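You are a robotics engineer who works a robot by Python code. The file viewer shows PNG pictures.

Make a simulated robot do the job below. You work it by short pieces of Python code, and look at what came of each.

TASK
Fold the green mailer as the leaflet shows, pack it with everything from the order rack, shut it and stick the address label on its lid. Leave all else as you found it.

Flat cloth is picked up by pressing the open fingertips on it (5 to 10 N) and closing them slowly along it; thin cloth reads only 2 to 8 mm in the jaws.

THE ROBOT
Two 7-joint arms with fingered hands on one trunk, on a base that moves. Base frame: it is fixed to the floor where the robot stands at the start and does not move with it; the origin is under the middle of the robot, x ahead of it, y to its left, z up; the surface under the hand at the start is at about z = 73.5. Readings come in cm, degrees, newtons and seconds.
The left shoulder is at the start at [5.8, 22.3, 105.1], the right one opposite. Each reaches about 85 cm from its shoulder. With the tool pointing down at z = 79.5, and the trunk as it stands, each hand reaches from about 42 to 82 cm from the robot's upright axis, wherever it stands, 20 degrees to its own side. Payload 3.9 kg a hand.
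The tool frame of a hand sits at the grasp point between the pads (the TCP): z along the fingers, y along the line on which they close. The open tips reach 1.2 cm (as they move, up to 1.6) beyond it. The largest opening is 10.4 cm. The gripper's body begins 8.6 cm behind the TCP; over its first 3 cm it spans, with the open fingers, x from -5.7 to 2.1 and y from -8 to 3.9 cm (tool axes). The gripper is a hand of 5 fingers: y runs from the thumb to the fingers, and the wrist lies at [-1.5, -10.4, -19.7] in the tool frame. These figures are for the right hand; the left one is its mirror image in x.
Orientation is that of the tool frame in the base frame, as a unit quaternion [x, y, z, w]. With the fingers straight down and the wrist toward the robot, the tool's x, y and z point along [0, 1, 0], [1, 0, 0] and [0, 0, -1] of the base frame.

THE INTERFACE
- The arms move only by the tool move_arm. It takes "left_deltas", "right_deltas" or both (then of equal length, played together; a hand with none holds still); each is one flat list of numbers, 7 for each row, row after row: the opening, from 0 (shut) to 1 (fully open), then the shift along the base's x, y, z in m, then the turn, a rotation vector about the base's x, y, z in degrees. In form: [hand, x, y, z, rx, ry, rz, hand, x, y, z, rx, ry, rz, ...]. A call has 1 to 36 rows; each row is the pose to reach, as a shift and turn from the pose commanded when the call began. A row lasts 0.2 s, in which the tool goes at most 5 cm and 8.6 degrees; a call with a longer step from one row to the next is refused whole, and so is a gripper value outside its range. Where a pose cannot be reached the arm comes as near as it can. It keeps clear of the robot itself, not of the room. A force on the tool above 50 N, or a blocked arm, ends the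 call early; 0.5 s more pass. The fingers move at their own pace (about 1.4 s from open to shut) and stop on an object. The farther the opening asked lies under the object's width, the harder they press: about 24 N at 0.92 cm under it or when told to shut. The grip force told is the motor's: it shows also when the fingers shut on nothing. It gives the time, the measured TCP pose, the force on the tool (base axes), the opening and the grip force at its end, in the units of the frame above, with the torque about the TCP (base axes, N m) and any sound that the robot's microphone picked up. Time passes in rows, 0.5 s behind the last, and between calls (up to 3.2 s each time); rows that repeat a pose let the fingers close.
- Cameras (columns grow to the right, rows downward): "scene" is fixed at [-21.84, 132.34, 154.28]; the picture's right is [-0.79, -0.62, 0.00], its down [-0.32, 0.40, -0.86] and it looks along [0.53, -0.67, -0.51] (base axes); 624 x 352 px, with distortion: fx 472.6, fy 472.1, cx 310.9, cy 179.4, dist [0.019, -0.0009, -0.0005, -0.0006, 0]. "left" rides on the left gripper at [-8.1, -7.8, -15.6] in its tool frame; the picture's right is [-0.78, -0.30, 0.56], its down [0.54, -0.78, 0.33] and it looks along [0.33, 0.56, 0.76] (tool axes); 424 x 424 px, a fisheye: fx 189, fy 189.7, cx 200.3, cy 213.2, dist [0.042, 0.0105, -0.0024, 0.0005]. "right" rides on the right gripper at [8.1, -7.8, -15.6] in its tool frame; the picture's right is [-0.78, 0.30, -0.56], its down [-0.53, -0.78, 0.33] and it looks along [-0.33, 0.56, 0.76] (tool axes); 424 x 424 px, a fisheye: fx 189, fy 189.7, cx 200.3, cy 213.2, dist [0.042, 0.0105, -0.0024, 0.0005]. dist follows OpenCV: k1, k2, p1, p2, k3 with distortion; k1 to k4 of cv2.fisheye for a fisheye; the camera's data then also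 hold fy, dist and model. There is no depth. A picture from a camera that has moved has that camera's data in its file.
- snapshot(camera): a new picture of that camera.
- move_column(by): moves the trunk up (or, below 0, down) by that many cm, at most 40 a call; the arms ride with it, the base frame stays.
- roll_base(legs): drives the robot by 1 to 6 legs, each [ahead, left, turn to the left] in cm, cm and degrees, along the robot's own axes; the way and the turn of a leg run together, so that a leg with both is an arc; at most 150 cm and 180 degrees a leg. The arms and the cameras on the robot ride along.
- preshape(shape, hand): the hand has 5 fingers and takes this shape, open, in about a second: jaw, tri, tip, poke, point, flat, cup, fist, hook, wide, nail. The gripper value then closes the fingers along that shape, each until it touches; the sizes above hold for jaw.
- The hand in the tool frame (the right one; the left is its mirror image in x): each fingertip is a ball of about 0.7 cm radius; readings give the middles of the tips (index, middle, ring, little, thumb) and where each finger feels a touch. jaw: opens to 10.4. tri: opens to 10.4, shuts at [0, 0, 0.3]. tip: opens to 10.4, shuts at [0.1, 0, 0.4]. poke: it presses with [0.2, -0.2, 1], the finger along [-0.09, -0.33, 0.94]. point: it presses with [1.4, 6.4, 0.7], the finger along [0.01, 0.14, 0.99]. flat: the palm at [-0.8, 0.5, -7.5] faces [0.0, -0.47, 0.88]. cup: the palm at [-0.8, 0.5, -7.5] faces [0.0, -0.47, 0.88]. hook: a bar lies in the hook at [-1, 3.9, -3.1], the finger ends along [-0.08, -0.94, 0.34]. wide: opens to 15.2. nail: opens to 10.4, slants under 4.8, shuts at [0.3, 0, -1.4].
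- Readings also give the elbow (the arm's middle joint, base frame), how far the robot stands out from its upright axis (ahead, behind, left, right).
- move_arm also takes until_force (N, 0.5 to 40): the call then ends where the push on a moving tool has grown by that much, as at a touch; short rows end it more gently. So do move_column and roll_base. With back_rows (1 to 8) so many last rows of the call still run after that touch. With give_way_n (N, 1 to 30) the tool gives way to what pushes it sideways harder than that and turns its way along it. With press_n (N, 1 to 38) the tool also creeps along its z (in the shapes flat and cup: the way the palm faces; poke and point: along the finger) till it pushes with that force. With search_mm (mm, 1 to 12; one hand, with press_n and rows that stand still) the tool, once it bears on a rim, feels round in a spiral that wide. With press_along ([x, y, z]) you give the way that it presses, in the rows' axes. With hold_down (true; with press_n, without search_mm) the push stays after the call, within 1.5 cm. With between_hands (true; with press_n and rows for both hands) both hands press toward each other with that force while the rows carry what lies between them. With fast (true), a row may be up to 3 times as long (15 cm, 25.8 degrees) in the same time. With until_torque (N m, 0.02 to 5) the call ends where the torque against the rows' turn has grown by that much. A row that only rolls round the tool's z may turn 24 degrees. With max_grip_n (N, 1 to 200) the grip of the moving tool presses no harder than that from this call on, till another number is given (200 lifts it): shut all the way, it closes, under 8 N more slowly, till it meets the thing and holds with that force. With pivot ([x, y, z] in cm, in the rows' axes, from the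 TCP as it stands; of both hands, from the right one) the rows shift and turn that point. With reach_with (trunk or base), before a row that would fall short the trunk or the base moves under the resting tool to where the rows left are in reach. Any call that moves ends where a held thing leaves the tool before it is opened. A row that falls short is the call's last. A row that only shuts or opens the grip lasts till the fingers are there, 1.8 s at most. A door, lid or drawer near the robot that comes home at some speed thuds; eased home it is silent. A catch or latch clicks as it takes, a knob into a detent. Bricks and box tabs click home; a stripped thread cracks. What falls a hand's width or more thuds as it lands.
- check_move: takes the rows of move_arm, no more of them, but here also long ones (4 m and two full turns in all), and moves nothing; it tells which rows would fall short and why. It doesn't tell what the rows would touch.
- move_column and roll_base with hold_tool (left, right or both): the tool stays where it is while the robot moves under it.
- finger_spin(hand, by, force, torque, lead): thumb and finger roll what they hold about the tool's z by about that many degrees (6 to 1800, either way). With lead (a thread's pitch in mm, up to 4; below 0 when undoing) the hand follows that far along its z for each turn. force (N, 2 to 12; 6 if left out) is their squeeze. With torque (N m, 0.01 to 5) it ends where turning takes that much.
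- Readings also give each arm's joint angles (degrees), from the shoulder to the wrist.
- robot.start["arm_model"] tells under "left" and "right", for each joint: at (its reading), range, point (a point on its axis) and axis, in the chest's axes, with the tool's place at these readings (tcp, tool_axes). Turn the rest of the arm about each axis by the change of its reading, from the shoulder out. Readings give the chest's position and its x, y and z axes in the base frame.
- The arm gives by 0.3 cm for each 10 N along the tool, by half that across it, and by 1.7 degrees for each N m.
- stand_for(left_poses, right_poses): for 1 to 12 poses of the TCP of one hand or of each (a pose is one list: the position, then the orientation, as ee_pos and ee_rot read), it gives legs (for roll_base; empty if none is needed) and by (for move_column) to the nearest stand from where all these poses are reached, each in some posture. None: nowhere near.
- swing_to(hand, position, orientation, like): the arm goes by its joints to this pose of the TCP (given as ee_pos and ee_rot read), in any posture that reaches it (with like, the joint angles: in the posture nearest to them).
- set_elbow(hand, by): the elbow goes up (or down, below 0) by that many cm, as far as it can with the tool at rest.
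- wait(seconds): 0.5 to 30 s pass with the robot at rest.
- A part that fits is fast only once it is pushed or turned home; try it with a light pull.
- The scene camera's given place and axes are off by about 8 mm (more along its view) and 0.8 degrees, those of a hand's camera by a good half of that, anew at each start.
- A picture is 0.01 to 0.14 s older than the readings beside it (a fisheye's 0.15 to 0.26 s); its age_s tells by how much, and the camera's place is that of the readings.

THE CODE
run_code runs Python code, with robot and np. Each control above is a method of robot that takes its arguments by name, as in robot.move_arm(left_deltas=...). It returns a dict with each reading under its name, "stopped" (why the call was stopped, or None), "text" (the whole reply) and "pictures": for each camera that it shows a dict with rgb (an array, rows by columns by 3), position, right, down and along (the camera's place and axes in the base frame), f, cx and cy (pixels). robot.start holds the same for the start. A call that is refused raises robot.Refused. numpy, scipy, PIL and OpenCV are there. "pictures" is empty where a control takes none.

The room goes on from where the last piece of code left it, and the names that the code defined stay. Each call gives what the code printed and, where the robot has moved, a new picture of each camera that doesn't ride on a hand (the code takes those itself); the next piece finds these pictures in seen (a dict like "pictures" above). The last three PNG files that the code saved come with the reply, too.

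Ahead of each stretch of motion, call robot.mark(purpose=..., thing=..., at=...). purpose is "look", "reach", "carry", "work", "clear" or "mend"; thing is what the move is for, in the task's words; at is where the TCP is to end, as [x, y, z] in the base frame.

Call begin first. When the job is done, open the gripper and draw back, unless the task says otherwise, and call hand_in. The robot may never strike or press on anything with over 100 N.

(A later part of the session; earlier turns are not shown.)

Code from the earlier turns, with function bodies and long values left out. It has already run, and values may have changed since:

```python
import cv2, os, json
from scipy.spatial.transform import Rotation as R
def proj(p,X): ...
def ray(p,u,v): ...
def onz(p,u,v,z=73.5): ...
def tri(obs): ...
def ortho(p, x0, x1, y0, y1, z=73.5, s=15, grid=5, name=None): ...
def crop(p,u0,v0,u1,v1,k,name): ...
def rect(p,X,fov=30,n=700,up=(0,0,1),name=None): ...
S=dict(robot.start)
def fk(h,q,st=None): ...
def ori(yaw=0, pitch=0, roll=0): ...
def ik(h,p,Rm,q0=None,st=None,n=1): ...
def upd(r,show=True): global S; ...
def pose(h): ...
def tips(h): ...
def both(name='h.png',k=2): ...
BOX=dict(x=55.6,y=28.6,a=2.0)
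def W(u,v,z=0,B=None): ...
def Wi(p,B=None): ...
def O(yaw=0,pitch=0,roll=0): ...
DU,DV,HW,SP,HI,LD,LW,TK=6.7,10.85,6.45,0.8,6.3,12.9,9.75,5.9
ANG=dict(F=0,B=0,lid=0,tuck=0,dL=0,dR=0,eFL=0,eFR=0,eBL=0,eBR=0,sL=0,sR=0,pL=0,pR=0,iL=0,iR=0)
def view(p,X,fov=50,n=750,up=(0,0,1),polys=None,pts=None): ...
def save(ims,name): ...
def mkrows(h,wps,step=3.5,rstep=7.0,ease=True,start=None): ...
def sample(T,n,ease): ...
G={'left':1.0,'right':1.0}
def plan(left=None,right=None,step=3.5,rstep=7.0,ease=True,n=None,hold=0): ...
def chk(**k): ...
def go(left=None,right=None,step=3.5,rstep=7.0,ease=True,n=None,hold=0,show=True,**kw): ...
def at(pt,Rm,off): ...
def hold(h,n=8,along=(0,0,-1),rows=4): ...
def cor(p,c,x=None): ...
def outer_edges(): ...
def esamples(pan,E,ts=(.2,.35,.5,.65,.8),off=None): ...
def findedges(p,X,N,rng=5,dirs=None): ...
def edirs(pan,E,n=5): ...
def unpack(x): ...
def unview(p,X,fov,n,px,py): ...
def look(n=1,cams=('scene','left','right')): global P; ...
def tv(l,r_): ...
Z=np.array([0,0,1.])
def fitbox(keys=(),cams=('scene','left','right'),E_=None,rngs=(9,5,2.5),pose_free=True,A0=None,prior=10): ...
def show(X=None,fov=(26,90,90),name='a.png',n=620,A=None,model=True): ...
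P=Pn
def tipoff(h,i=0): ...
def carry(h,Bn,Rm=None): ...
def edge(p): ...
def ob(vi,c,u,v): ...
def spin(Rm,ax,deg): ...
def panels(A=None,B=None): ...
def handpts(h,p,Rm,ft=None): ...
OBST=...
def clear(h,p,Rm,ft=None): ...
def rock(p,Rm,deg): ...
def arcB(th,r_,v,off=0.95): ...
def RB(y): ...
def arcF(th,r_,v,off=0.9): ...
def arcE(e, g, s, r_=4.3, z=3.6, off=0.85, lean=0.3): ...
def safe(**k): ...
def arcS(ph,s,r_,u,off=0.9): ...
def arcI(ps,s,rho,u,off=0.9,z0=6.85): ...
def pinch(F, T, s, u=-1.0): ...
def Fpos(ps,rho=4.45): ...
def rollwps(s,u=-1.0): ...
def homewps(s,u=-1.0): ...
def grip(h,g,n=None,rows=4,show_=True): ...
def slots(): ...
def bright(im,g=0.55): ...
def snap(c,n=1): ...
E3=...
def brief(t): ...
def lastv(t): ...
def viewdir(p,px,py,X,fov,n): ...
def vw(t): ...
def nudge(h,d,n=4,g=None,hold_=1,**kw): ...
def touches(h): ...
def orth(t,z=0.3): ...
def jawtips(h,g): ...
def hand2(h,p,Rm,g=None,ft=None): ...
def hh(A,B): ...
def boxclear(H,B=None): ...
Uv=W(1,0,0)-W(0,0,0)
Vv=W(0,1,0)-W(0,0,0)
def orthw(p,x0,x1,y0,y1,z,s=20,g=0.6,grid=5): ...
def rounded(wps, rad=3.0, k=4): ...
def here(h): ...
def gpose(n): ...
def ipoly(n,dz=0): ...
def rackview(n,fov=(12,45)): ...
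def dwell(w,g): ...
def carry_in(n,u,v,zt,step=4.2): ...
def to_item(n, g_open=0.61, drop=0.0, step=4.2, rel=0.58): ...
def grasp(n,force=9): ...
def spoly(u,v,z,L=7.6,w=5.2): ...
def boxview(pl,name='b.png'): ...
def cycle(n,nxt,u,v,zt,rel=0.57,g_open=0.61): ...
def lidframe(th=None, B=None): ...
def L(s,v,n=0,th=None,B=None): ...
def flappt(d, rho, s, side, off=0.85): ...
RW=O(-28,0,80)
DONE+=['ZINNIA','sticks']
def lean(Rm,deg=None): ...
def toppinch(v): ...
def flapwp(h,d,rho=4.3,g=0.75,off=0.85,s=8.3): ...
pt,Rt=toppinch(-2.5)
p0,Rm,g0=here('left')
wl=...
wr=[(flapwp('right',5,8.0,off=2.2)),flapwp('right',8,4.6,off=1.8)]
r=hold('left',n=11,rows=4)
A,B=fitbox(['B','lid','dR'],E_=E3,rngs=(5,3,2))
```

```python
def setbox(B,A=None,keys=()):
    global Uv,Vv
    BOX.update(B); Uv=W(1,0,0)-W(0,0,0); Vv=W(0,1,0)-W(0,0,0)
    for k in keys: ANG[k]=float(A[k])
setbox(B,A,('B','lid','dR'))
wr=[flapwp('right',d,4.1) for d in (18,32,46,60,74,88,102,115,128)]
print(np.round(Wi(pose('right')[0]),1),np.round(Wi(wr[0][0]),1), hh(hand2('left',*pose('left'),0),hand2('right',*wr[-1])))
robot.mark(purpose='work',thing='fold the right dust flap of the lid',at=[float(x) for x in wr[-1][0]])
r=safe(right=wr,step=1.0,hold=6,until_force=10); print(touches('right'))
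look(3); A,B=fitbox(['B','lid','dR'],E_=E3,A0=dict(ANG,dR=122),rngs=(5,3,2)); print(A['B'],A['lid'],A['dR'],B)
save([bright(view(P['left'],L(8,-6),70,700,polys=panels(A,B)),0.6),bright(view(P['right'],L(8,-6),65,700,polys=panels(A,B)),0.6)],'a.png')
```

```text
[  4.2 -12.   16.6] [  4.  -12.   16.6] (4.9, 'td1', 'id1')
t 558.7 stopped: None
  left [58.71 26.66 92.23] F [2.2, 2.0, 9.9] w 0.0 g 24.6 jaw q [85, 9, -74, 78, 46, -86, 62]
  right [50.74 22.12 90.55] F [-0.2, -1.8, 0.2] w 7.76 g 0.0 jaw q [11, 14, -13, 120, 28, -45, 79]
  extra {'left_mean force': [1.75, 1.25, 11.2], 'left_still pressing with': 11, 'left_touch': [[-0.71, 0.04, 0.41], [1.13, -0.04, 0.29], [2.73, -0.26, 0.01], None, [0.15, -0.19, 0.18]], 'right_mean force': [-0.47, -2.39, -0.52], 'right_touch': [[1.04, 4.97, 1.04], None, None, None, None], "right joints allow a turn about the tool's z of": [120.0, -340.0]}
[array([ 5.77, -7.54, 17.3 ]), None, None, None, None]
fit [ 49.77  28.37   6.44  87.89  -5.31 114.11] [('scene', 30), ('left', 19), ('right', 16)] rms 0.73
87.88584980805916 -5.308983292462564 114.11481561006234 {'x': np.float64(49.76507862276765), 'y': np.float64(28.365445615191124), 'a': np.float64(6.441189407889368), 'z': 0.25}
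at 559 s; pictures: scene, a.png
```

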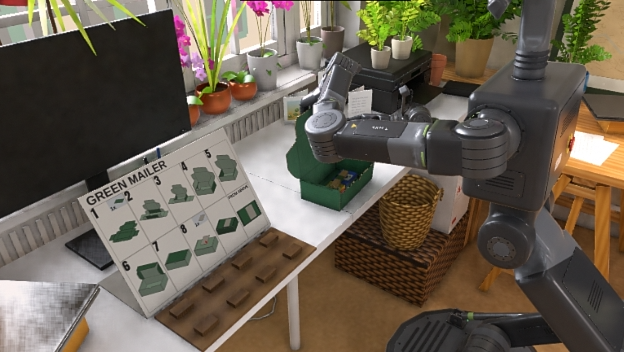

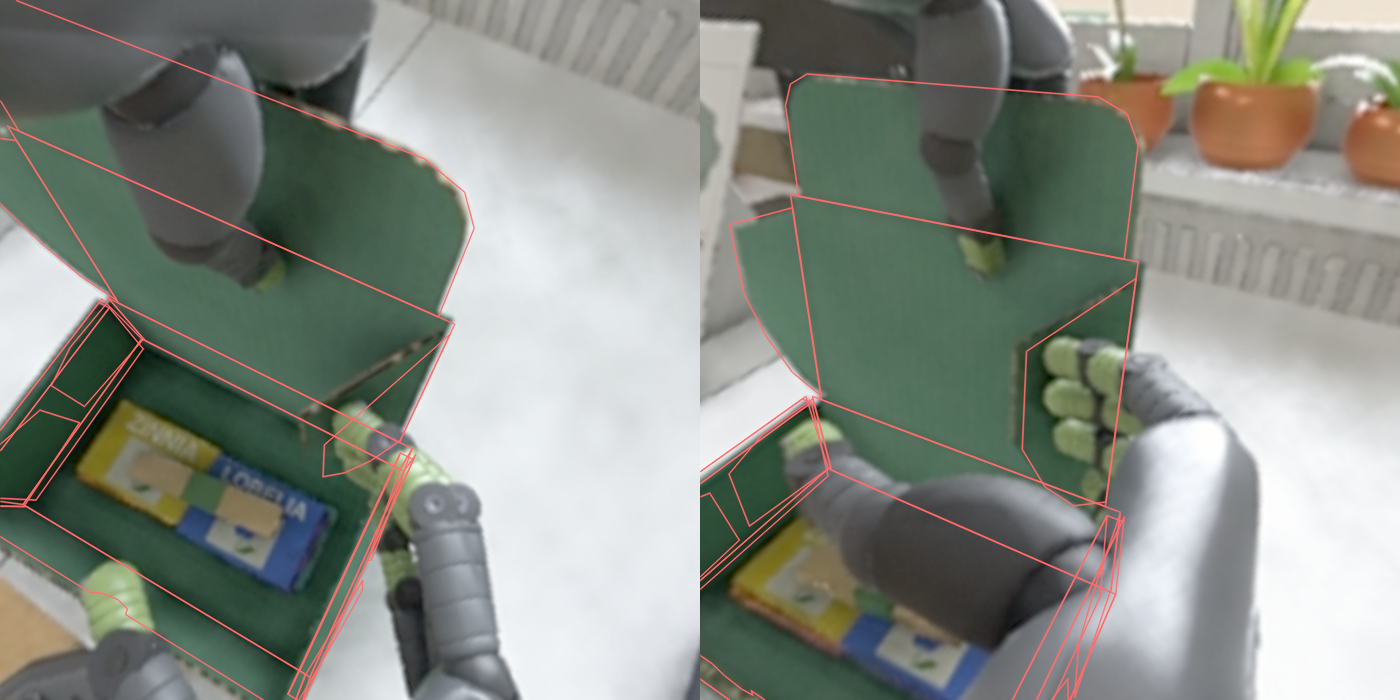

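```python
setbox(B,A,('B','lid'))
wr=[flapwp('right',d,4.1) for d in (115,100)]+[flapwp('right',88,4.1,off=2.5)]
robot.mark(purpose='clear',thing='right dust flap of the lid',at=[float(x) for x in wr[-1][0]])
r=safe(right=wr,step=1.5,hold=2)
look(4)
def flapview(key,cam,angs=(80,90,100),X=None,fov=40):
    pl={f'{a}':panels({key:a})[key] for a in angs}
    return bright(view(P[cam],L(8,-8 if key=='dR' else 8,-3) if X is None else X,fov,700,polys=pl),0.55)
save([flapview('dR','left'),flapview('dR','right',fov=45)],'a.png')
```

```text
t 559.9 stopped: None
  left [58.66 26.68 92.21] F [0.1, 0.9, 12.3] w 0.0 g 24.5 jaw q [85, 9, -74, 78, 46, -86, 62]
  right [50.98 18.24 90.55] F [0.1, 0.2, 0.5] w 8.0 g 0.1 jaw q [10, 22, -11, 119, 37, -41, 78]
  extra {'left_mean force': [0.84, 0.84, 10.68], 'left_still pressing with': 11, 'left_touch': [[-0.72, 0.12, 0.29], [1.08, -0.09, 0.29], [2.65, -0.29, 0.05], None, [0.03, -0.2, 0.18]], 'right_mean force': [0.01, -0.33, -0.21], "right joints allow a turn about the tool's z of": [120.0, -340.0]}
at 560 s; pictures: scene, a.png
```

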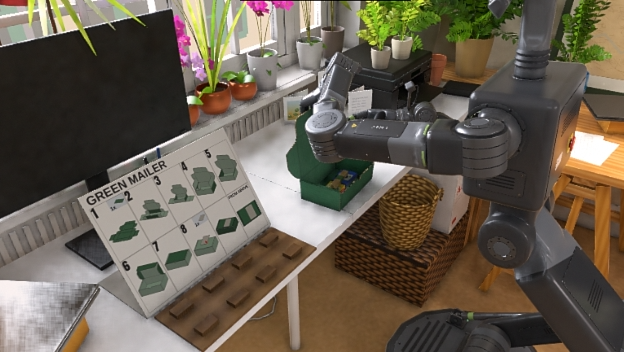

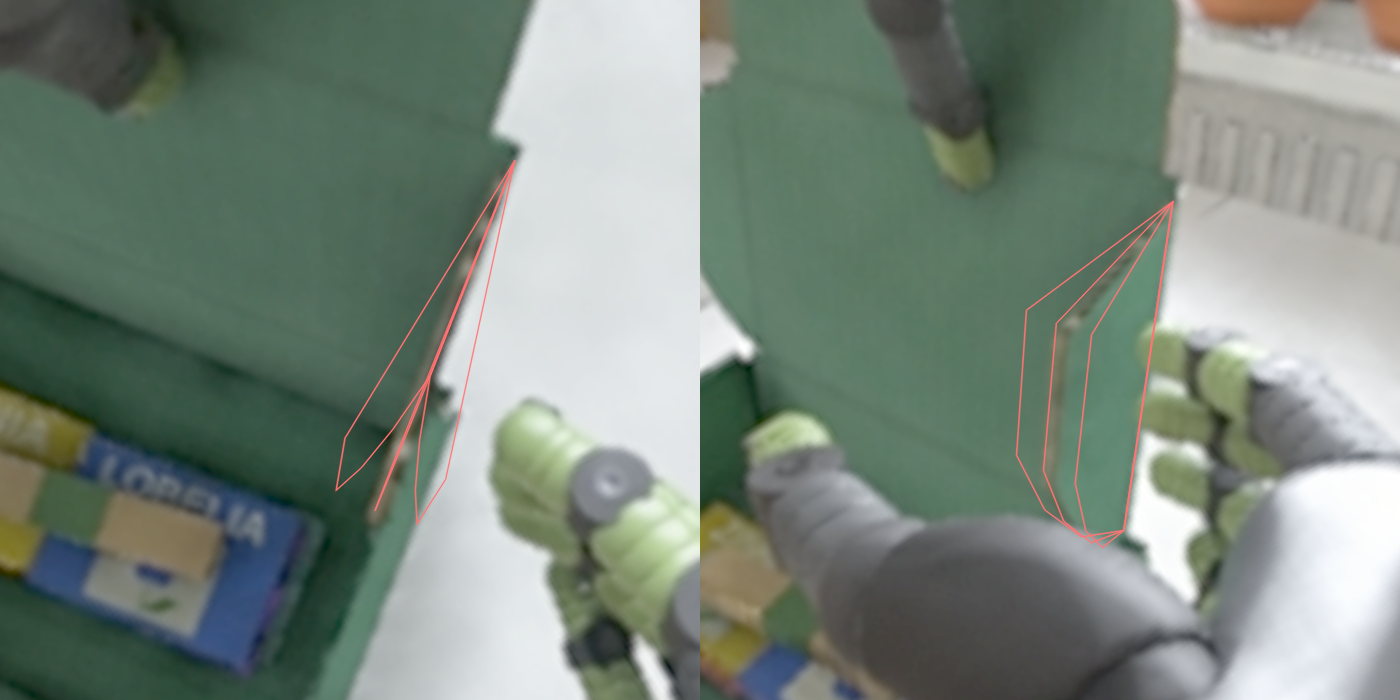

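```python
wr=[flapwp('right',d,4.1) for d in (100,115,131)]
robot.mark(purpose='work',thing='fold the right dust flap of the lid',at=[float(x) for x in wr[-1][0]])
r=safe(right=wr,step=1.3,hold=7); print(touches('right'))
look(2); i0=flapview('dR','left',(120,130,140))
wr=[flapwp('right',d,4.1) for d in (115,100)]+[flapwp('right',88,4.1,off=2.5)]
robot.mark(purpose='clear',thing='right dust flap of the lid',at=[float(x) for x in wr[-1][0]])
r=safe(right=wr,step=1.5,hold=1,show=False)
look(4)
save([i0,flapview('dR','left')],'a.png')
```

```text
t 562.4 stopped: None
  left [58.68 26.68 92.21] F [1.6, 0.3, 11.0] w 0.0 g 24.1 jaw q [85, 9, -74, 78, 46, -86, 62]
  right [50.84 22.43 90.65] F [-0.6, -3.1, -0.4] w 7.84 g 0.0 jaw q [11, 15, -14, 119, 28, -44, 79]
  extra {'left_mean force': [1.36, 1.01, 10.85], 'left_still pressing with': 11, 'left_touch': [[-0.66, 0.12, 0.4], [1.03, -0.09, 0.33], [2.69, -0.17, 0.01], None, [0.0, -0.22, 0.16]], 'right_mean force': [-0.35, -2.19, 0.17], 'right_touch': [[1.06, 4.92, 1.1], None, None, None, None], "right joints allow a turn about the tool's z of": [120.0, -340.0]}
[array([ 5.4 , -7.26, 17.41]), None, None, None, None]
at 564 s; pictures: scene, a.png
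```

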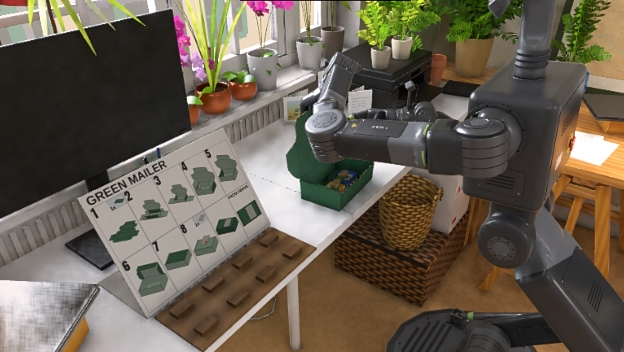

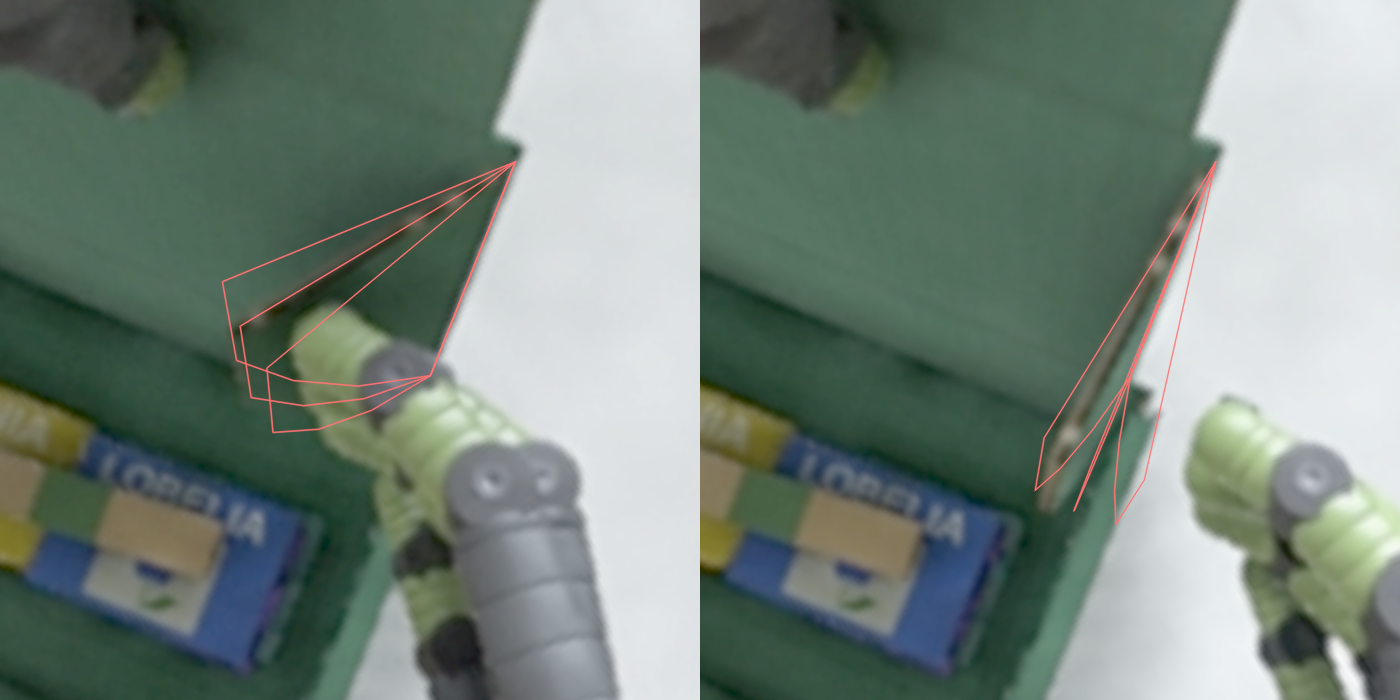

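```python
ANG['dR']=96
def ptpoly(X,Q):
    # distance of points to a planar convex-ish polygon
    n=np.cross(Q[1]-Q[0],Q[-1]-Q[0]); n/=np.linalg.norm(n); d=(X-Q[0])@n; Y=X-np.outer(d,n)
    e1=(Q[1]-Q[0])/np.linalg.norm(Q[1]-Q[0]); e2=np.cross(n,e1); q=np.c_[(Q-Q[0])@e1,(Q-Q[0])@e2].astype(np.float32); y=np.c_[(Y-Q[0])@e1,(Y-Q[0])@e2]
    o=np.array([max(0,-cv2.pointPolygonTest(q,(float(a),float(b)),True)) for a,b in y]); return np.hypot(d,o)
def pclear(H,A=None,keys=('F','B','lid','tuck','dL','dR','sL','sR','iL','iR')):
    pn=panels(A); out={}
    for k in keys:
        d=ptpoly(H[0],pn[k])-H[1]-0.13; i=d.argmin(); out[k]=(round(float(d[i]),1),H[2][i])
    return out
LEAF=np.array([[53.7,55.2,73.55],[52.3,97,73.55],[67.1,97,100],[68.6,55.1,100]])
def envclear(H):
    X,r_,n=H; out={}
    d=ptpoly(X,LEAF)-r_; out['leaflet']=(round(float(d.min()),1),n[d.argmin()])
    for k,(lo,hi) in OBST.items():
        d=np.linalg.norm(np.maximum(0,np.maximum(np.array(lo)-X,X-np.array(hi))),axis=1)-r_; out[k]=(round(float(d.min()),1),n[d.argmin()])
    return out
def rowposes(h,a):
    p0,Ra=pose(h); d=np.array(a[h+'_deltas']).reshape(-1,7)
    return [(p0+x[1:4]*100,R.from_rotvec(np.radians(x[4:])).as_matrix()@Ra,x[0]) for x in d]
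def audit(A=None,lim=1.5,**k):
    a=plan(**k); n=len(next(iter(a.values())))//7; Ps={h:(rowposes(h,a) if h+'_deltas' in a else [here(h)]*n) for h in ('left','right')}
    print('rows',n,robot.check_move(**a)['text'][:160].replace('\n',' '))
    for i in range(n):
        Hs={h:hand2(h,*Ps[h][i]) for h in Ps}; o={}
        for h in Hs:
            if h+'_deltas' in a: o.update({h[0]+':'+kk:v for kk,v in {**pclear(Hs[h],A),**envclear(Hs[h])}.items() if v[0]<lim})
        c=hh(Hs['left'],Hs['right'])
        if c[0]<4: o['hands']=c
        if o: print(' ',i,o)
pl0,Rl0=pose('left'); pr0,Rr0=pose('right')
pt,Rt=toppinch(2.5)
f1=flapwp('left',-3,8.0,off=2.2); f2=flapwp('left',-2,4.2,off=1.7)
wl=rounded([(pl0,Rl0,0.3),(L(22.3,-2.5),Rl0,0.35),(W(7,10,30),O(5,0,-15),0.5),(W(4,20,23),O(20,0,-55),0.7),f1],[2,5,4])+[f2]
wr=rounded([here('right'),(W(-2.5,-14,19),O(-25,0,70),0.7),(W(-2,-13,26),O(-12,0,35),0.5),(W(3,-4,29),O(0,-1,8),0.4),(L(22,2.5),Rt,0.4),(L(15,2.5),Rt,0.35)],[3,4,4,2.5])+[(pt,Rt,0.25)]
G['left']=0.3; audit(left=wl,right=wr,step=3.2,hold=1); G['left']=0.0
```

```text
rows 20 every row is in reach left fingertips at the last pose, as now bent (base frame): [[54.8, 40.9, 89.6], [54.3, 41.1, 87.9], [53.8, 41.4, 86.5], [52.8, 42.6, 85.4
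  0 {'l:lid': (1.4, 'td1'), 'l:tuck': (1.4, 'td1')}
  17 {'l:dL': (1.3, 'rd1')}
  18 {'l:dL': (0.3, 'ld1'), 'r:lid': (1.1, 'id1'), 'r:tuck': (1.0, 'lp0.33')}
  19 {'l:dL': (0.3, 'ld1'), 'r:lid': (1.1, 'id1'), 'r:tuck': (1.0, 'lp0.33')}
at 564 s; pictures: scene
```

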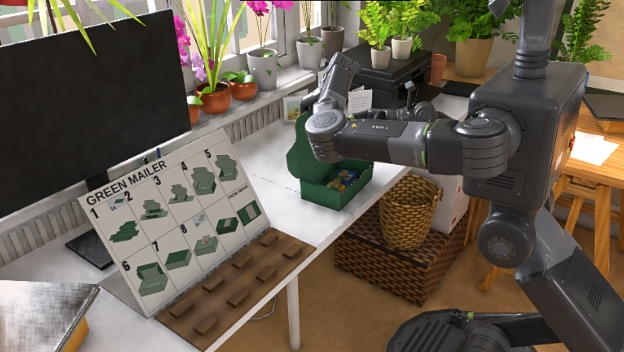

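```python
robot.mark(purpose='clear',thing="mailer's lid",at=[float(x) for x in L(22.3,-2.5)])
r=grip('left',0.3,rows=1,show_=False); print(r['stopped'],r['left_ee_pos'])
pl0,Rl0=pose('left')
wl=rounded([(pl0,Rl0,0.3),(L(22.3,-2.5),Rl0,0.35),(W(7,10,30),O(5,0,-15),0.5),(W(4,20,23),O(20,0,-55),0.7),f1],[2,5,4])+[f2]
robot.mark(purpose='reach',thing="left dust flap, with the right hand to hold the mailer's lid",at=[float(x) for x in f2[0]])
r=safe(left=wl,right=wr,step=3.2,hold=1)
look(3); A,B=fitbox(['B','lid','dL'],E_=[e for e in E3 if e[0]!='dR'],rngs=(5,3,2)); print(A['B'],A['lid'],A['dL'],B)
show(L(10,4),fov=(18,65,75),A=A)
```

```text
None [58.42, 26.68, 91.57]
t 570.7 stopped: None
  left [54.42 40.91 89.89] F [-0.3, -0.2, 0.2] w 7.63 g 0.1 jaw q [22, 36, -32, 115, 5, -36, 124]
  right [57.73 31.91 92.53] F [0.1, 0.5, 0.7] w 2.51 g 0.0 jaw q [80, 8, -66, 80, 42, -89, 56]
  extra {"left joints allow a turn about the tool's z of": [340.0, -130.0], "right joints allow a turn about the tool's z of": [80.0, -100.0]}
fit [49.69 28.46  5.62 85.28 -0.87  2.08] [('scene', 16), ('left', 15), ('right', 17)] rms 0.85
85.2814870294223 -0.8695548295090924 2.0819192473123023 {'x': np.float64(49.68520916046981), 'y': np.float64(28.462003815046643), 'a': np.float64(5.619478969712201), 'z': 0.25}
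at 571 s; pictures: scene, a.png
```

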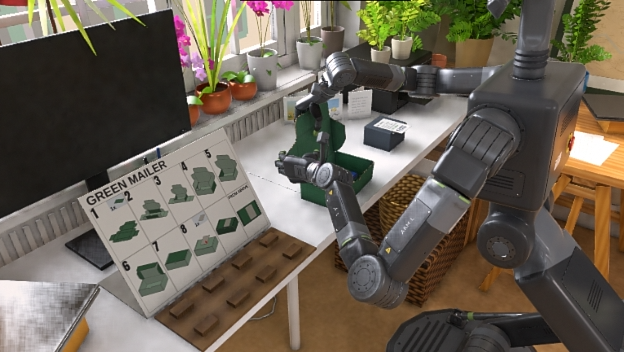

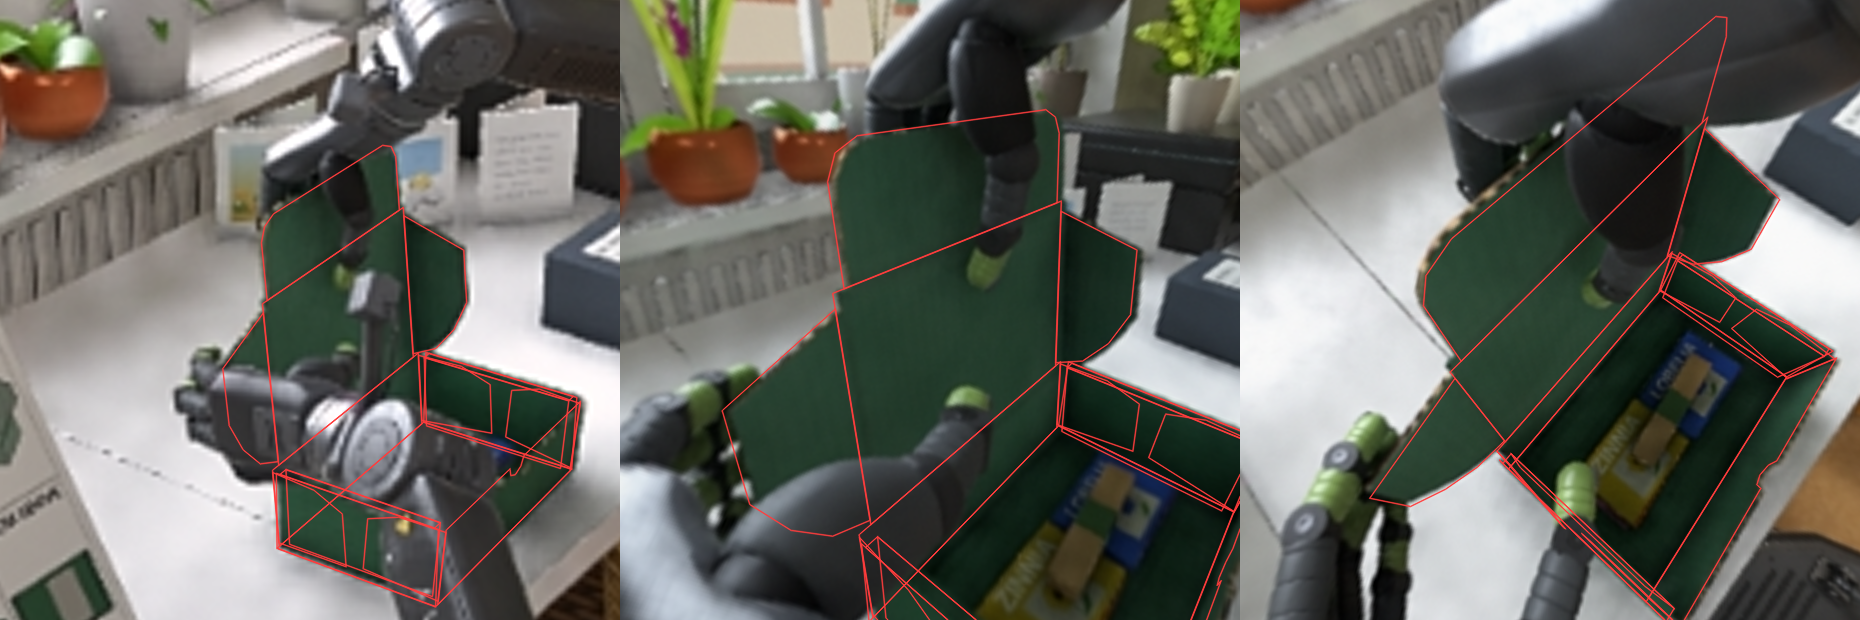

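```python
setbox(B,A,('B','lid','dL'))
pt,Rt=toppinch(2.5); print(np.round(pt-pose('right')[0],2))
pl0,Rl0=pose('left')
r=safe(right=[(pt-0.15*Uv,Rt,0.12),(pt-0.15*Uv,Rt,0.0)],n=3,hold=2,max_grip_n=28,show=False)
print(touches('right'))
r=hold('right',n=11,rows=4); print(touches('right'),touches('left'))
look(3); A,B=fitbox(['B','lid','dL'],E_=E3,rngs=(6,3,2)); print(A['B'],A['lid'],A['dL'],B)
save([bright(view(P['left'],L(8,5),65,700,polys=panels(A,B)),0.6),bright(view(P['right'],L(8,6),70,700,polys=panels(A,B)),0.6)],'a.png')
```

```text
[ 0.11 -0.13  0.19]
[array([ 8.45,  3.22, 18.91]), array([ 8.42,  1.38, 18.91]), array([ 8.27, -0.12, 19.3 ]), array([ 8.38, -1.74, 20.48]), array([ 8.1 ,  2.57, 19.06])]
t 574.2 stopped: None
  left [54.38 40.91 89.91] F [-0.1, 0.9, 0.3] w 7.57 g 0.1 jaw q [22, 36, -32, 115, 6, -36, 124]
  right [57.78 31.83 92.63] F [0.0, -2.0, 11.2] w 0.0 g 24.1 jaw q [80, 8, -66, 80, 41, -90, 56]
  extra {'left_mean force': [0.55, 0.39, 0.14], 'left_touch': [[-0.7, 4.08, -1.65], None, None, None, None], 'right_mean force': [0.27, -1.47, 8.93], 'right_still pressing with': 11, 'right_touch': [[0.75, 0.12, 0.33], [-1.23, 0.01, 0.36], [-2.71, -0.1, -0.01], [-4.31, -0.05, -1.12], [0.0, -0.23, 0.17]], "right joints allow a turn about the tool's z of": [80.0, -100.0]}
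[array([ 8.49,  3.31, 18.79]), array([ 8.39,  1.33, 18.77]), array([ 8.3 , -0.15, 19.15]), array([ 8.42, -1.75, 20.26]), array([ 8.15,  2.56, 18.97])] [array([ 8.81, 15.25, 16.94]), None, None, None, None]
fit [49.65 28.85  2.47 87.79 -3.34  0.96] [('scene', 36), ('left', 33), ('right', 35)] rms 0.83
87.79288375199862 -3.340548795346174 0.9639302860622913 {'x': np.float64(49.64826953195479), 'y': np.float64(28.85299754854799), 'a': np.float64(2.4659873579006812), 'z': 0.25}
at 574 s; pictures: scene, a.png
```

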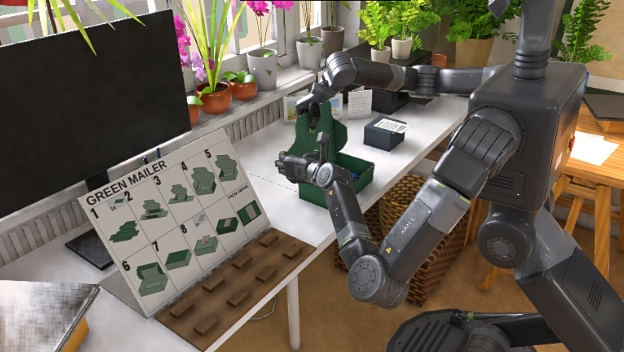

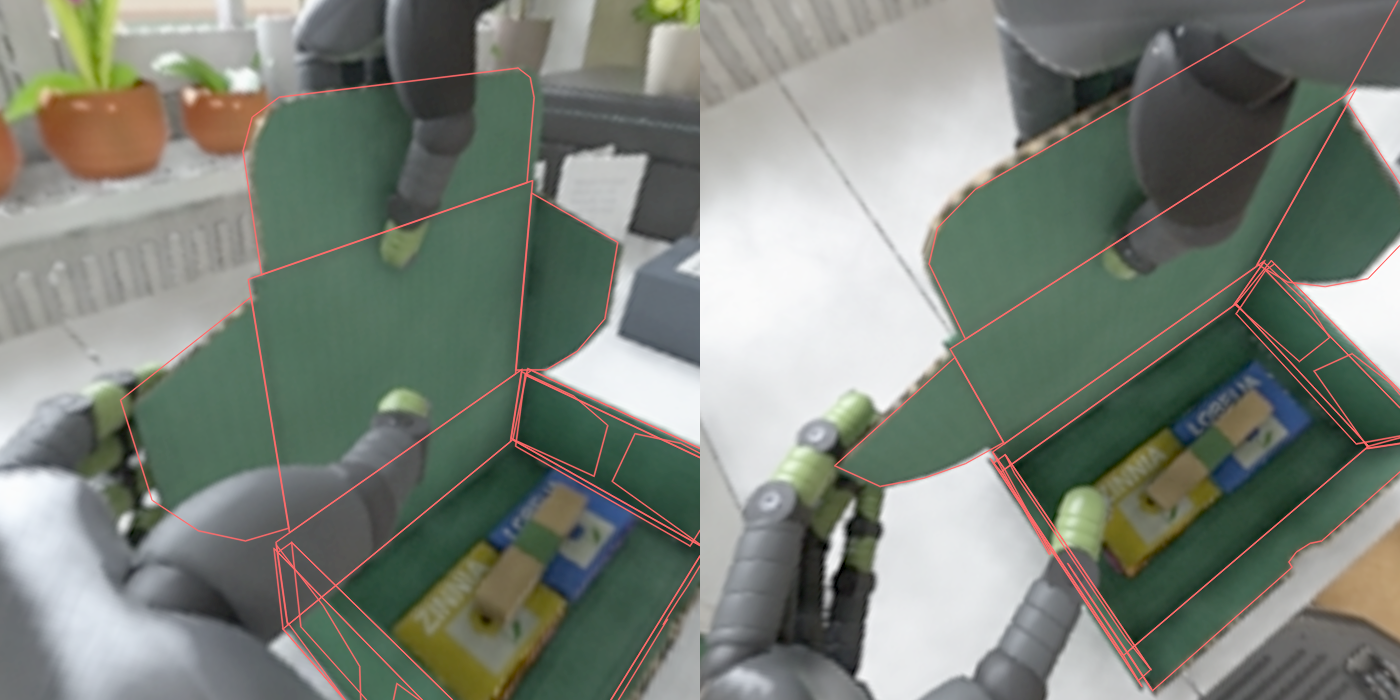

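```python
setbox(B,A,('B','lid','dL'))
wl=[flapwp('left',d,4.1) for d in (6,20,34,48,62,76,90,104,118,133)]
print(np.round(Wi(pose('left')[0]),1),np.round(Wi(wl[0][0]),1))
robot.mark(purpose='work',thing='fold the left dust flap of the lid',at=[float(x) for x in wl[-1][0]])
r=safe(left=wl,step=1.0,hold=8,until_force=10); print(touches('left'))
look(3); A,B=fitbox(['B','lid'],E_=[e for e in E3 if e[0]!='dL'],A0=dict(ANG,dL=130),rngs=(4,2)); print(A['B'],A['lid'],B)
setbox(B,A,('B','lid'))
save([flapview('dL','right',(120,130,140)),flapview('dL','left',(120,130,140),fov=45)],'a.png')
```

```text
[ 5.2 11.8 16.4] [ 4.1 12.  16.5]
t 580.1 stopped: None
  left [49.32 34.54 90.26] F [-1.9, 2.4, -0.1] w 7.53 g 0.1 jaw q [17, 30, -34, 122, -2, -39, 122]
  right [57.8  31.81 92.62] F [3.0, -1.0, 10.4] w 0.0 g 24.0 jaw q [80, 8, -66, 80, 41, -90, 56]
  extra {'left_mean force': [-1.18, 2.01, 0.2], 'left_touch': [[-0.95, 4.97, 1.07], None, None, None, None], 'right_mean force': [1.66, -1.2, 10.04], 'right_still pressing with': 11, 'right_touch': [[0.63, 0.16, 0.34], [-0.99, 0.01, 0.24], [-2.7, -0.18, -0.15], [-4.15, -0.14, -1.28], [0.04, -0.18, 0.25]], "left joints allow a turn about the tool's z of": [330.0, -120.0]}
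[array([ 4.92,  6.98, 17.08]), None, None, None, None]
fit [49.75 28.89  2.86 88.3  -3.54] [('scene', 25), ('left', 24), ('right', 22)] rms 0.81
88.30133994430159 -3.536105751308861 {'x': np.float64(49.749115442540216), 'y': np.float64(28.891569569581264), 'a': np.float64(2.860413730325185), 'z': 0.25}
at 580 s; pictures: scene, a.png
```

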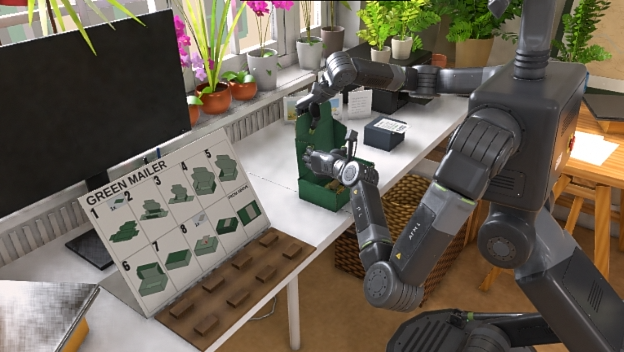

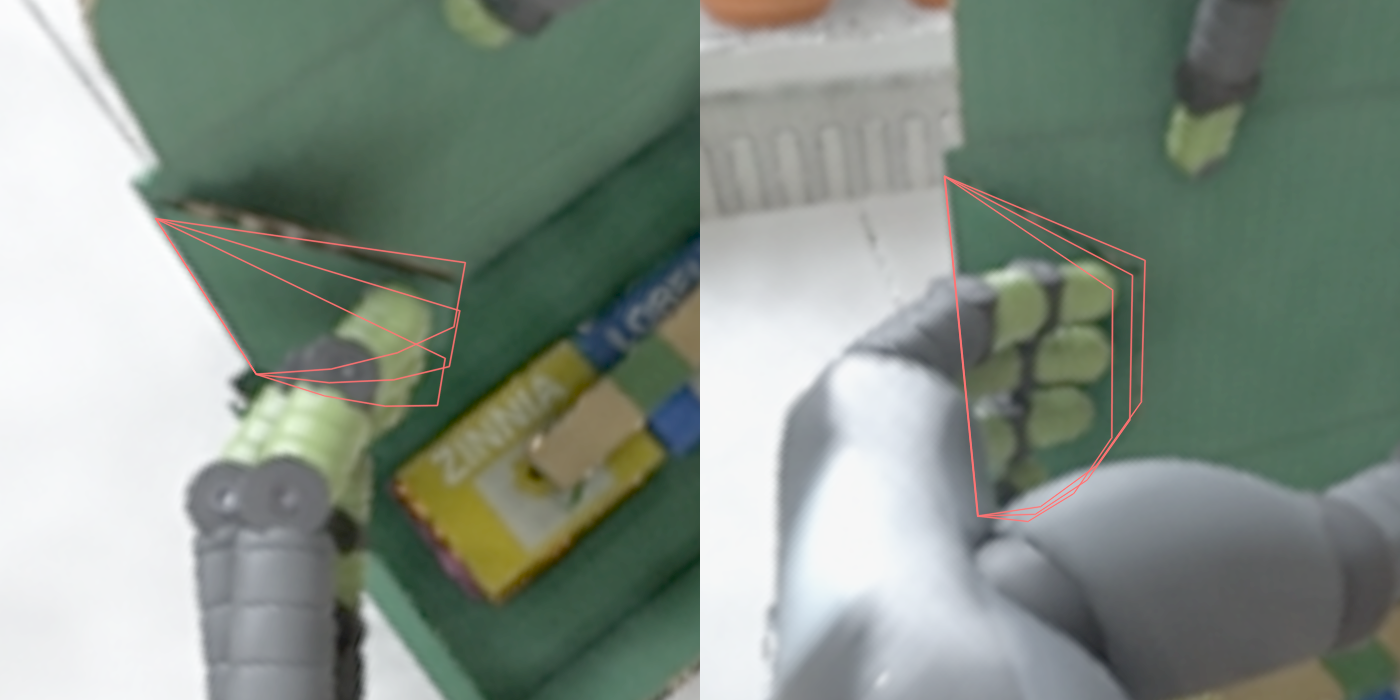

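```python
ANG['dL']=97
RP=O(-90,42); itp=jawtips('left',0.3)[1]; pin=at(W(-1.0,10.8,8.0),RP,itp)
wl=[flapwp('left',118,4.1),flapwp('left',102,4.1)]+rounded([flapwp('left',102,4.1),flapwp('left',88,4.1,off=5),(W(-1.5,19,14),O(-25,12,-50),0.55),(pin+2.5*Z+1.2*Vv,O(-82,39,-6),0.32),(pin,RP,0.3)],[2,3,1.5])
audit(left=wl,step=2.5,hold=1,lim=1.2)
print(ik('left',pin,RP))
```

```text
rows 24 every row is in reach left fingertips at the last pose, as now bent (base frame): [[46.8, 37.8, 83.0], [48.5, 37.9, 83.1], [50.2, 38.2, 83.4], [51.6, 39.1, 84.5
  0 {'l:dL': (-0.7, 'rd1')}
  1 {'l:dL': (0.9, 'id1')}
  22 {'l:sL': (0.4, 'md1'), 'l:iL': (0.6, 'md1')}
  23 {'l:sL': (0.4, 'md1'), 'l:iL': (0.6, 'md1')}
(array([ 48.65,  43.13, -56.91,  73.06, -37.29,  64.5 ,  83.22]), 0.002371972899451849)
at 580 s; pictures: scene
```

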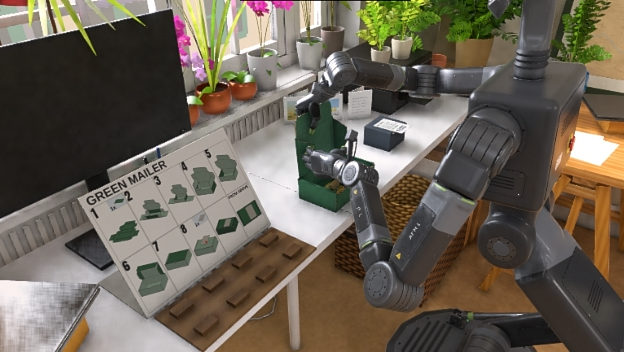

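```python
robot.mark(purpose='clear',thing='left dust flap of the lid',at=[float(x) for x in flapwp('left',88,4.1,off=3)[0]])
r=safe(left=[flapwp('left',118,4.1),flapwp('left',102,4.1),flapwp('left',88,4.1,off=3)],step=1.6)
look(4)
save([flapview('dL','right'),flapview('dL','left',fov=45)],'a.png')
```

```text
t 581.6 stopped: None
  left [48.92 39.87 90.53] F [0.0, 0.3, 0.5] w 7.66 g 0.1 jaw q [14, 40, -30, 124, 4, -33, 123]
  right [57.77 31.82 92.62] F [0.6, -0.9, 9.3] w 0.0 g 23.5 jaw q [80, 8, -66, 80, 41, -90, 56]
  extra {'right_still pressing with': 11, 'right_touch': [[0.71, 0.17, 0.31], [-0.98, 0.01, 0.28], [-2.66, -0.11, 0.0], [-4.21, -0.08, -1.3], [-0.01, -0.14, 0.28]], "left joints allow a turn about the tool's z of": [340.0, -120.0]}
at 582 s; pictures: scene, a.png
```

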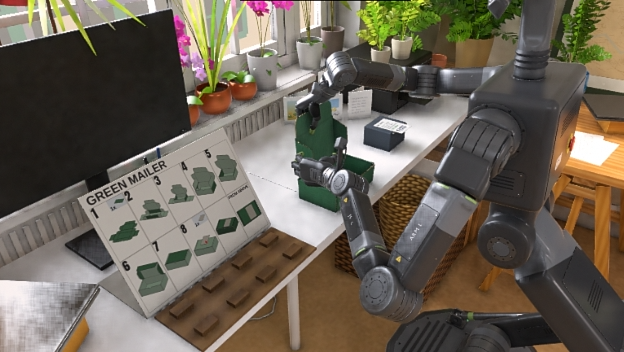

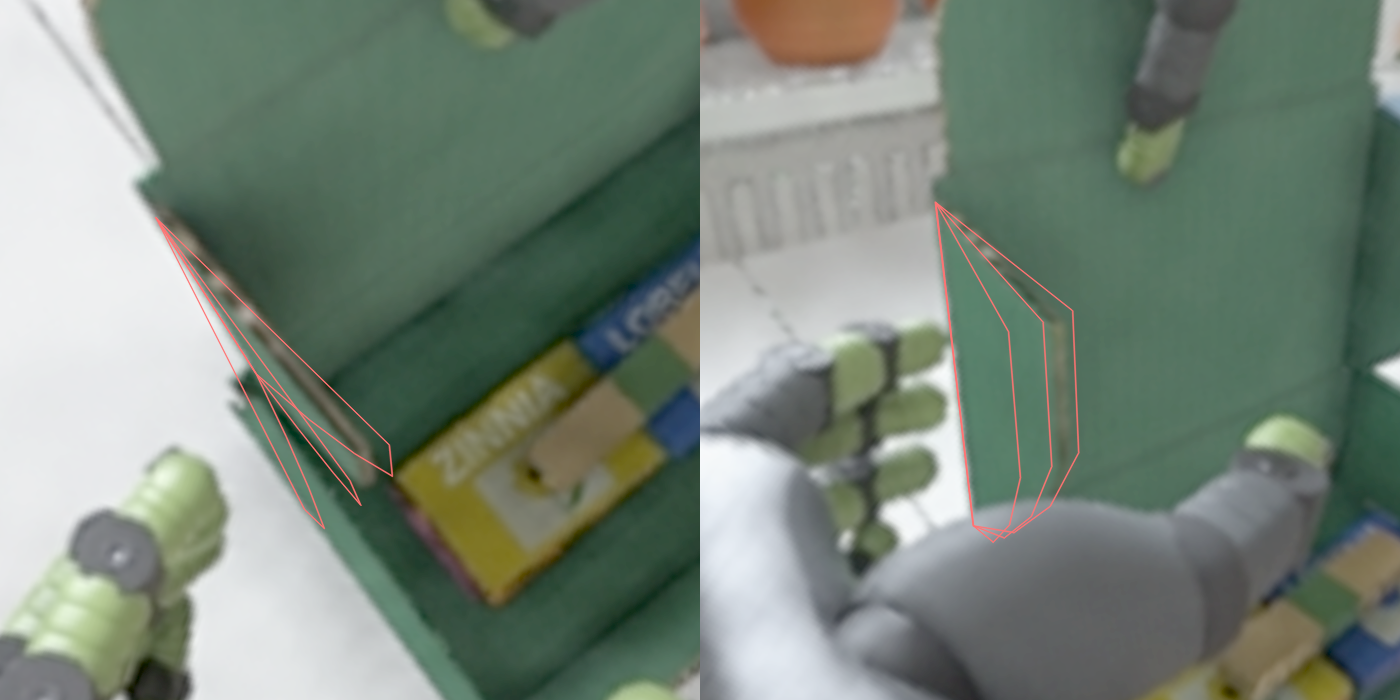

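```python
ANG['dL']=95
wl=rounded([here('left'),(W(-1.5,19,14),O(-25,12,-50),0.55),(pin+2.5*Z+1.2*Vv,O(-82,39,-6),0.32),(pin,RP,0.3)],[3,1.5])
robot.mark(purpose='reach',thing='left side wall of the green mailer, to pin the box',at=[float(x) for x in pin])
r=safe(left=wl,step=2.5,hold=1)
print([np.round(Wi(t),2) for t in tips('left')])
look(4)
save([bright(view(P['left'],W(-1,10.5,6),55,700,polys=panels()),0.55),bright(view(P['right'],W(0,10.5,7),30,700,polys=panels()),0.55)],'a.png')
```

```text
t 586.1 stopped: None
  left [47.01 41.31 80.2 ] F [-1.9, -0.8, 0.3] w 3.26 g 0.1 jaw q [79, 46, -110, 74, 6, 58, 57]
  right [57.96 31.86 92.62] F [0.0, -1.7, 10.5] w 0.0 g 23.8 jaw q [80, 8, -66, 80, 41, -90, 56]
  extra {'right_still pressing with': 11, 'right_touch': [[0.47, 0.03, 0.27], [-0.96, -0.04, 0.34], [-2.75, -0.08, -0.02], [-4.19, -0.11, -1.32], [0.03, -0.3, 0.18]], "left joints allow a turn about the tool's z of": [360.0, -230.0]}
[array([-2.71, 10.62,  7.84]), array([-0.99, 10.61,  7.95]), array([ 0.54, 10.75,  8.3 ]), array([ 2.19, 11.47,  9.38]), array([-2.1 , 14.02,  5.08])]
at 586 s; pictures: scene, a.png
```

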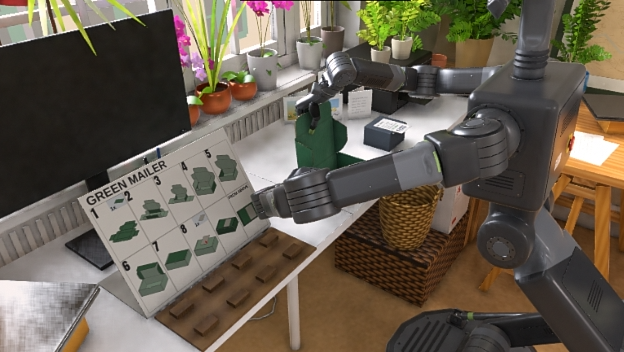

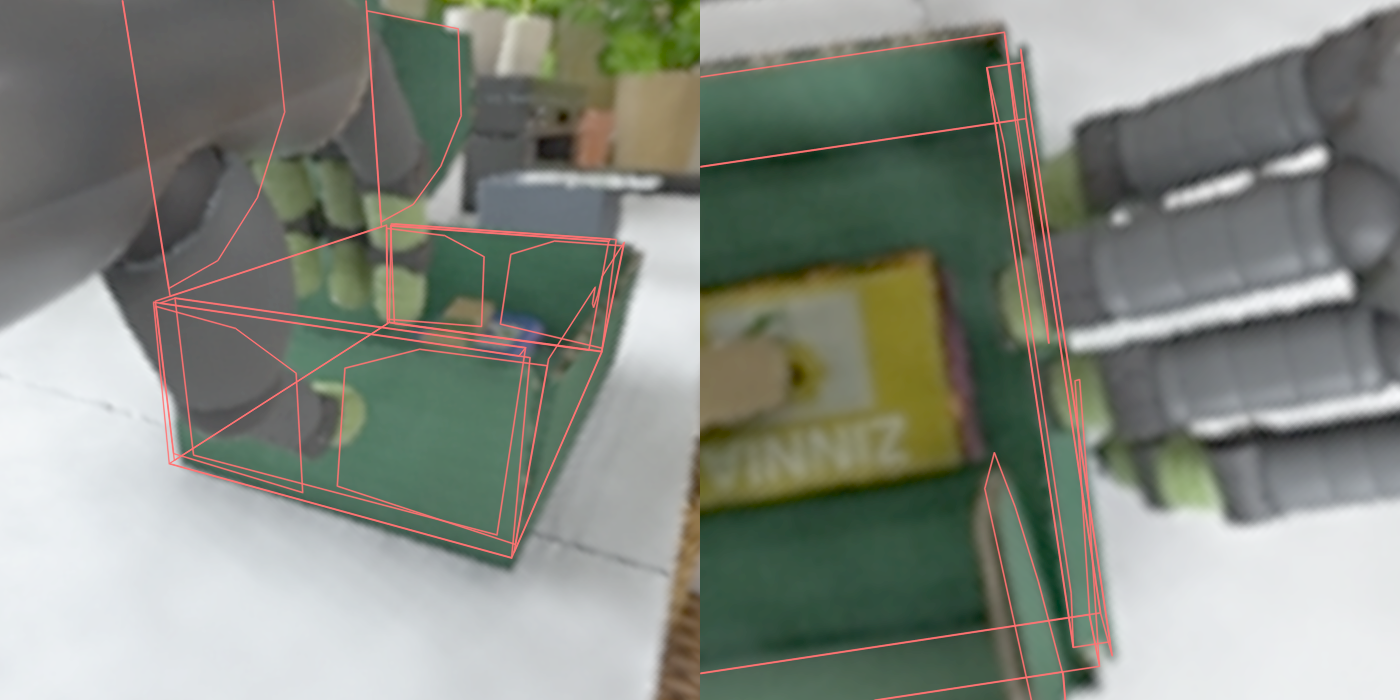

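```python
robot.mark(purpose='work',thing='pin the green mailer by its left side wall',at=[float(x) for x in pose('left')[0]+0.35*Vv-0.4*Z])
r=nudge('left',0.38*Vv-0.15*Z,n=1,hold_=0)
r=hold('left',n=20,rows=6); print(touches('left'),[np.round(Wi(t),2) for t in tips('left')])
look(4)
save([bright(view(P['left'],W(-1,10.5,6),45,700),0.55),bright(view(P['right'],W(0,10.5,7),24,700),0.55)],'a.png')
```

```text
t 586.7 stopped: None
  left [47.03 41.69 80.06] F [-0.7, 0.5, 0.0] w 3.27 g 0.1 jaw q [79, 46, -110, 74, 6, 58, 57]
  right [57.94 31.86 92.63] F [1.2, -2.0, 10.9] w 0.0 g 24.0 jaw q [80, 8, -66, 80, 41, -90, 56]
  extra {'right_still pressing with': 11, 'right_touch': [[0.51, 0.02, 0.2], [-1.0, 0.11, 0.37], [-2.75, -0.07, 0.0], [-4.17, -0.21, -1.37], [0.01, -0.2, 0.28]], "left joints allow a turn about the tool's z of": [360.0, -230.0]}
t 588.4 stopped: None
  left [47.02 41.83 79.58] F [-3.6, 4.7, 20.4] w 3.27 g 0.0 jaw q [77, 45, -109, 71, 7, 60, 55]
  right [57.71 31.79 92.67] F [1.1, -1.5, 11.4] w 0.0 g 24.4 jaw q [80, 8, -66, 80, 41, -89, 56]
  extra {'left_mean force': [-2.42, 4.27, 13.65], 'left_still pressing with': 20, 'left_touch': [[-0.89, 2.3, 1.21], [0.95, 2.35, 1.22], None, None, None], 'right_mean force': [0.75, -1.86, 10.35], 'right_still pressing with': 11, 'right_touch': [[0.57, 0.15, 0.26], [-1.01, 0.04, 0.22], [-2.71, -0.07, 0.0], [-4.23, -0.15, -1.31], [0.04, -0.23, 0.16]], "left joints allow a turn about the tool's z of": [360.0, -230.0]}
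[array([-2.97, 10.56,  6.79]), array([-1.13, 10.52,  6.84]), None, None, None] [array([-2.72, 11.05,  7.4 ]), array([-1.01, 11.  ,  7.6 ]), array([ 0.56, 11.3 ,  7.75]), array([ 2.2 , 12.05,  8.83]), array([-2.02, 14.64,  4.32])]
at 588 s; pictures: scene, a.png
```

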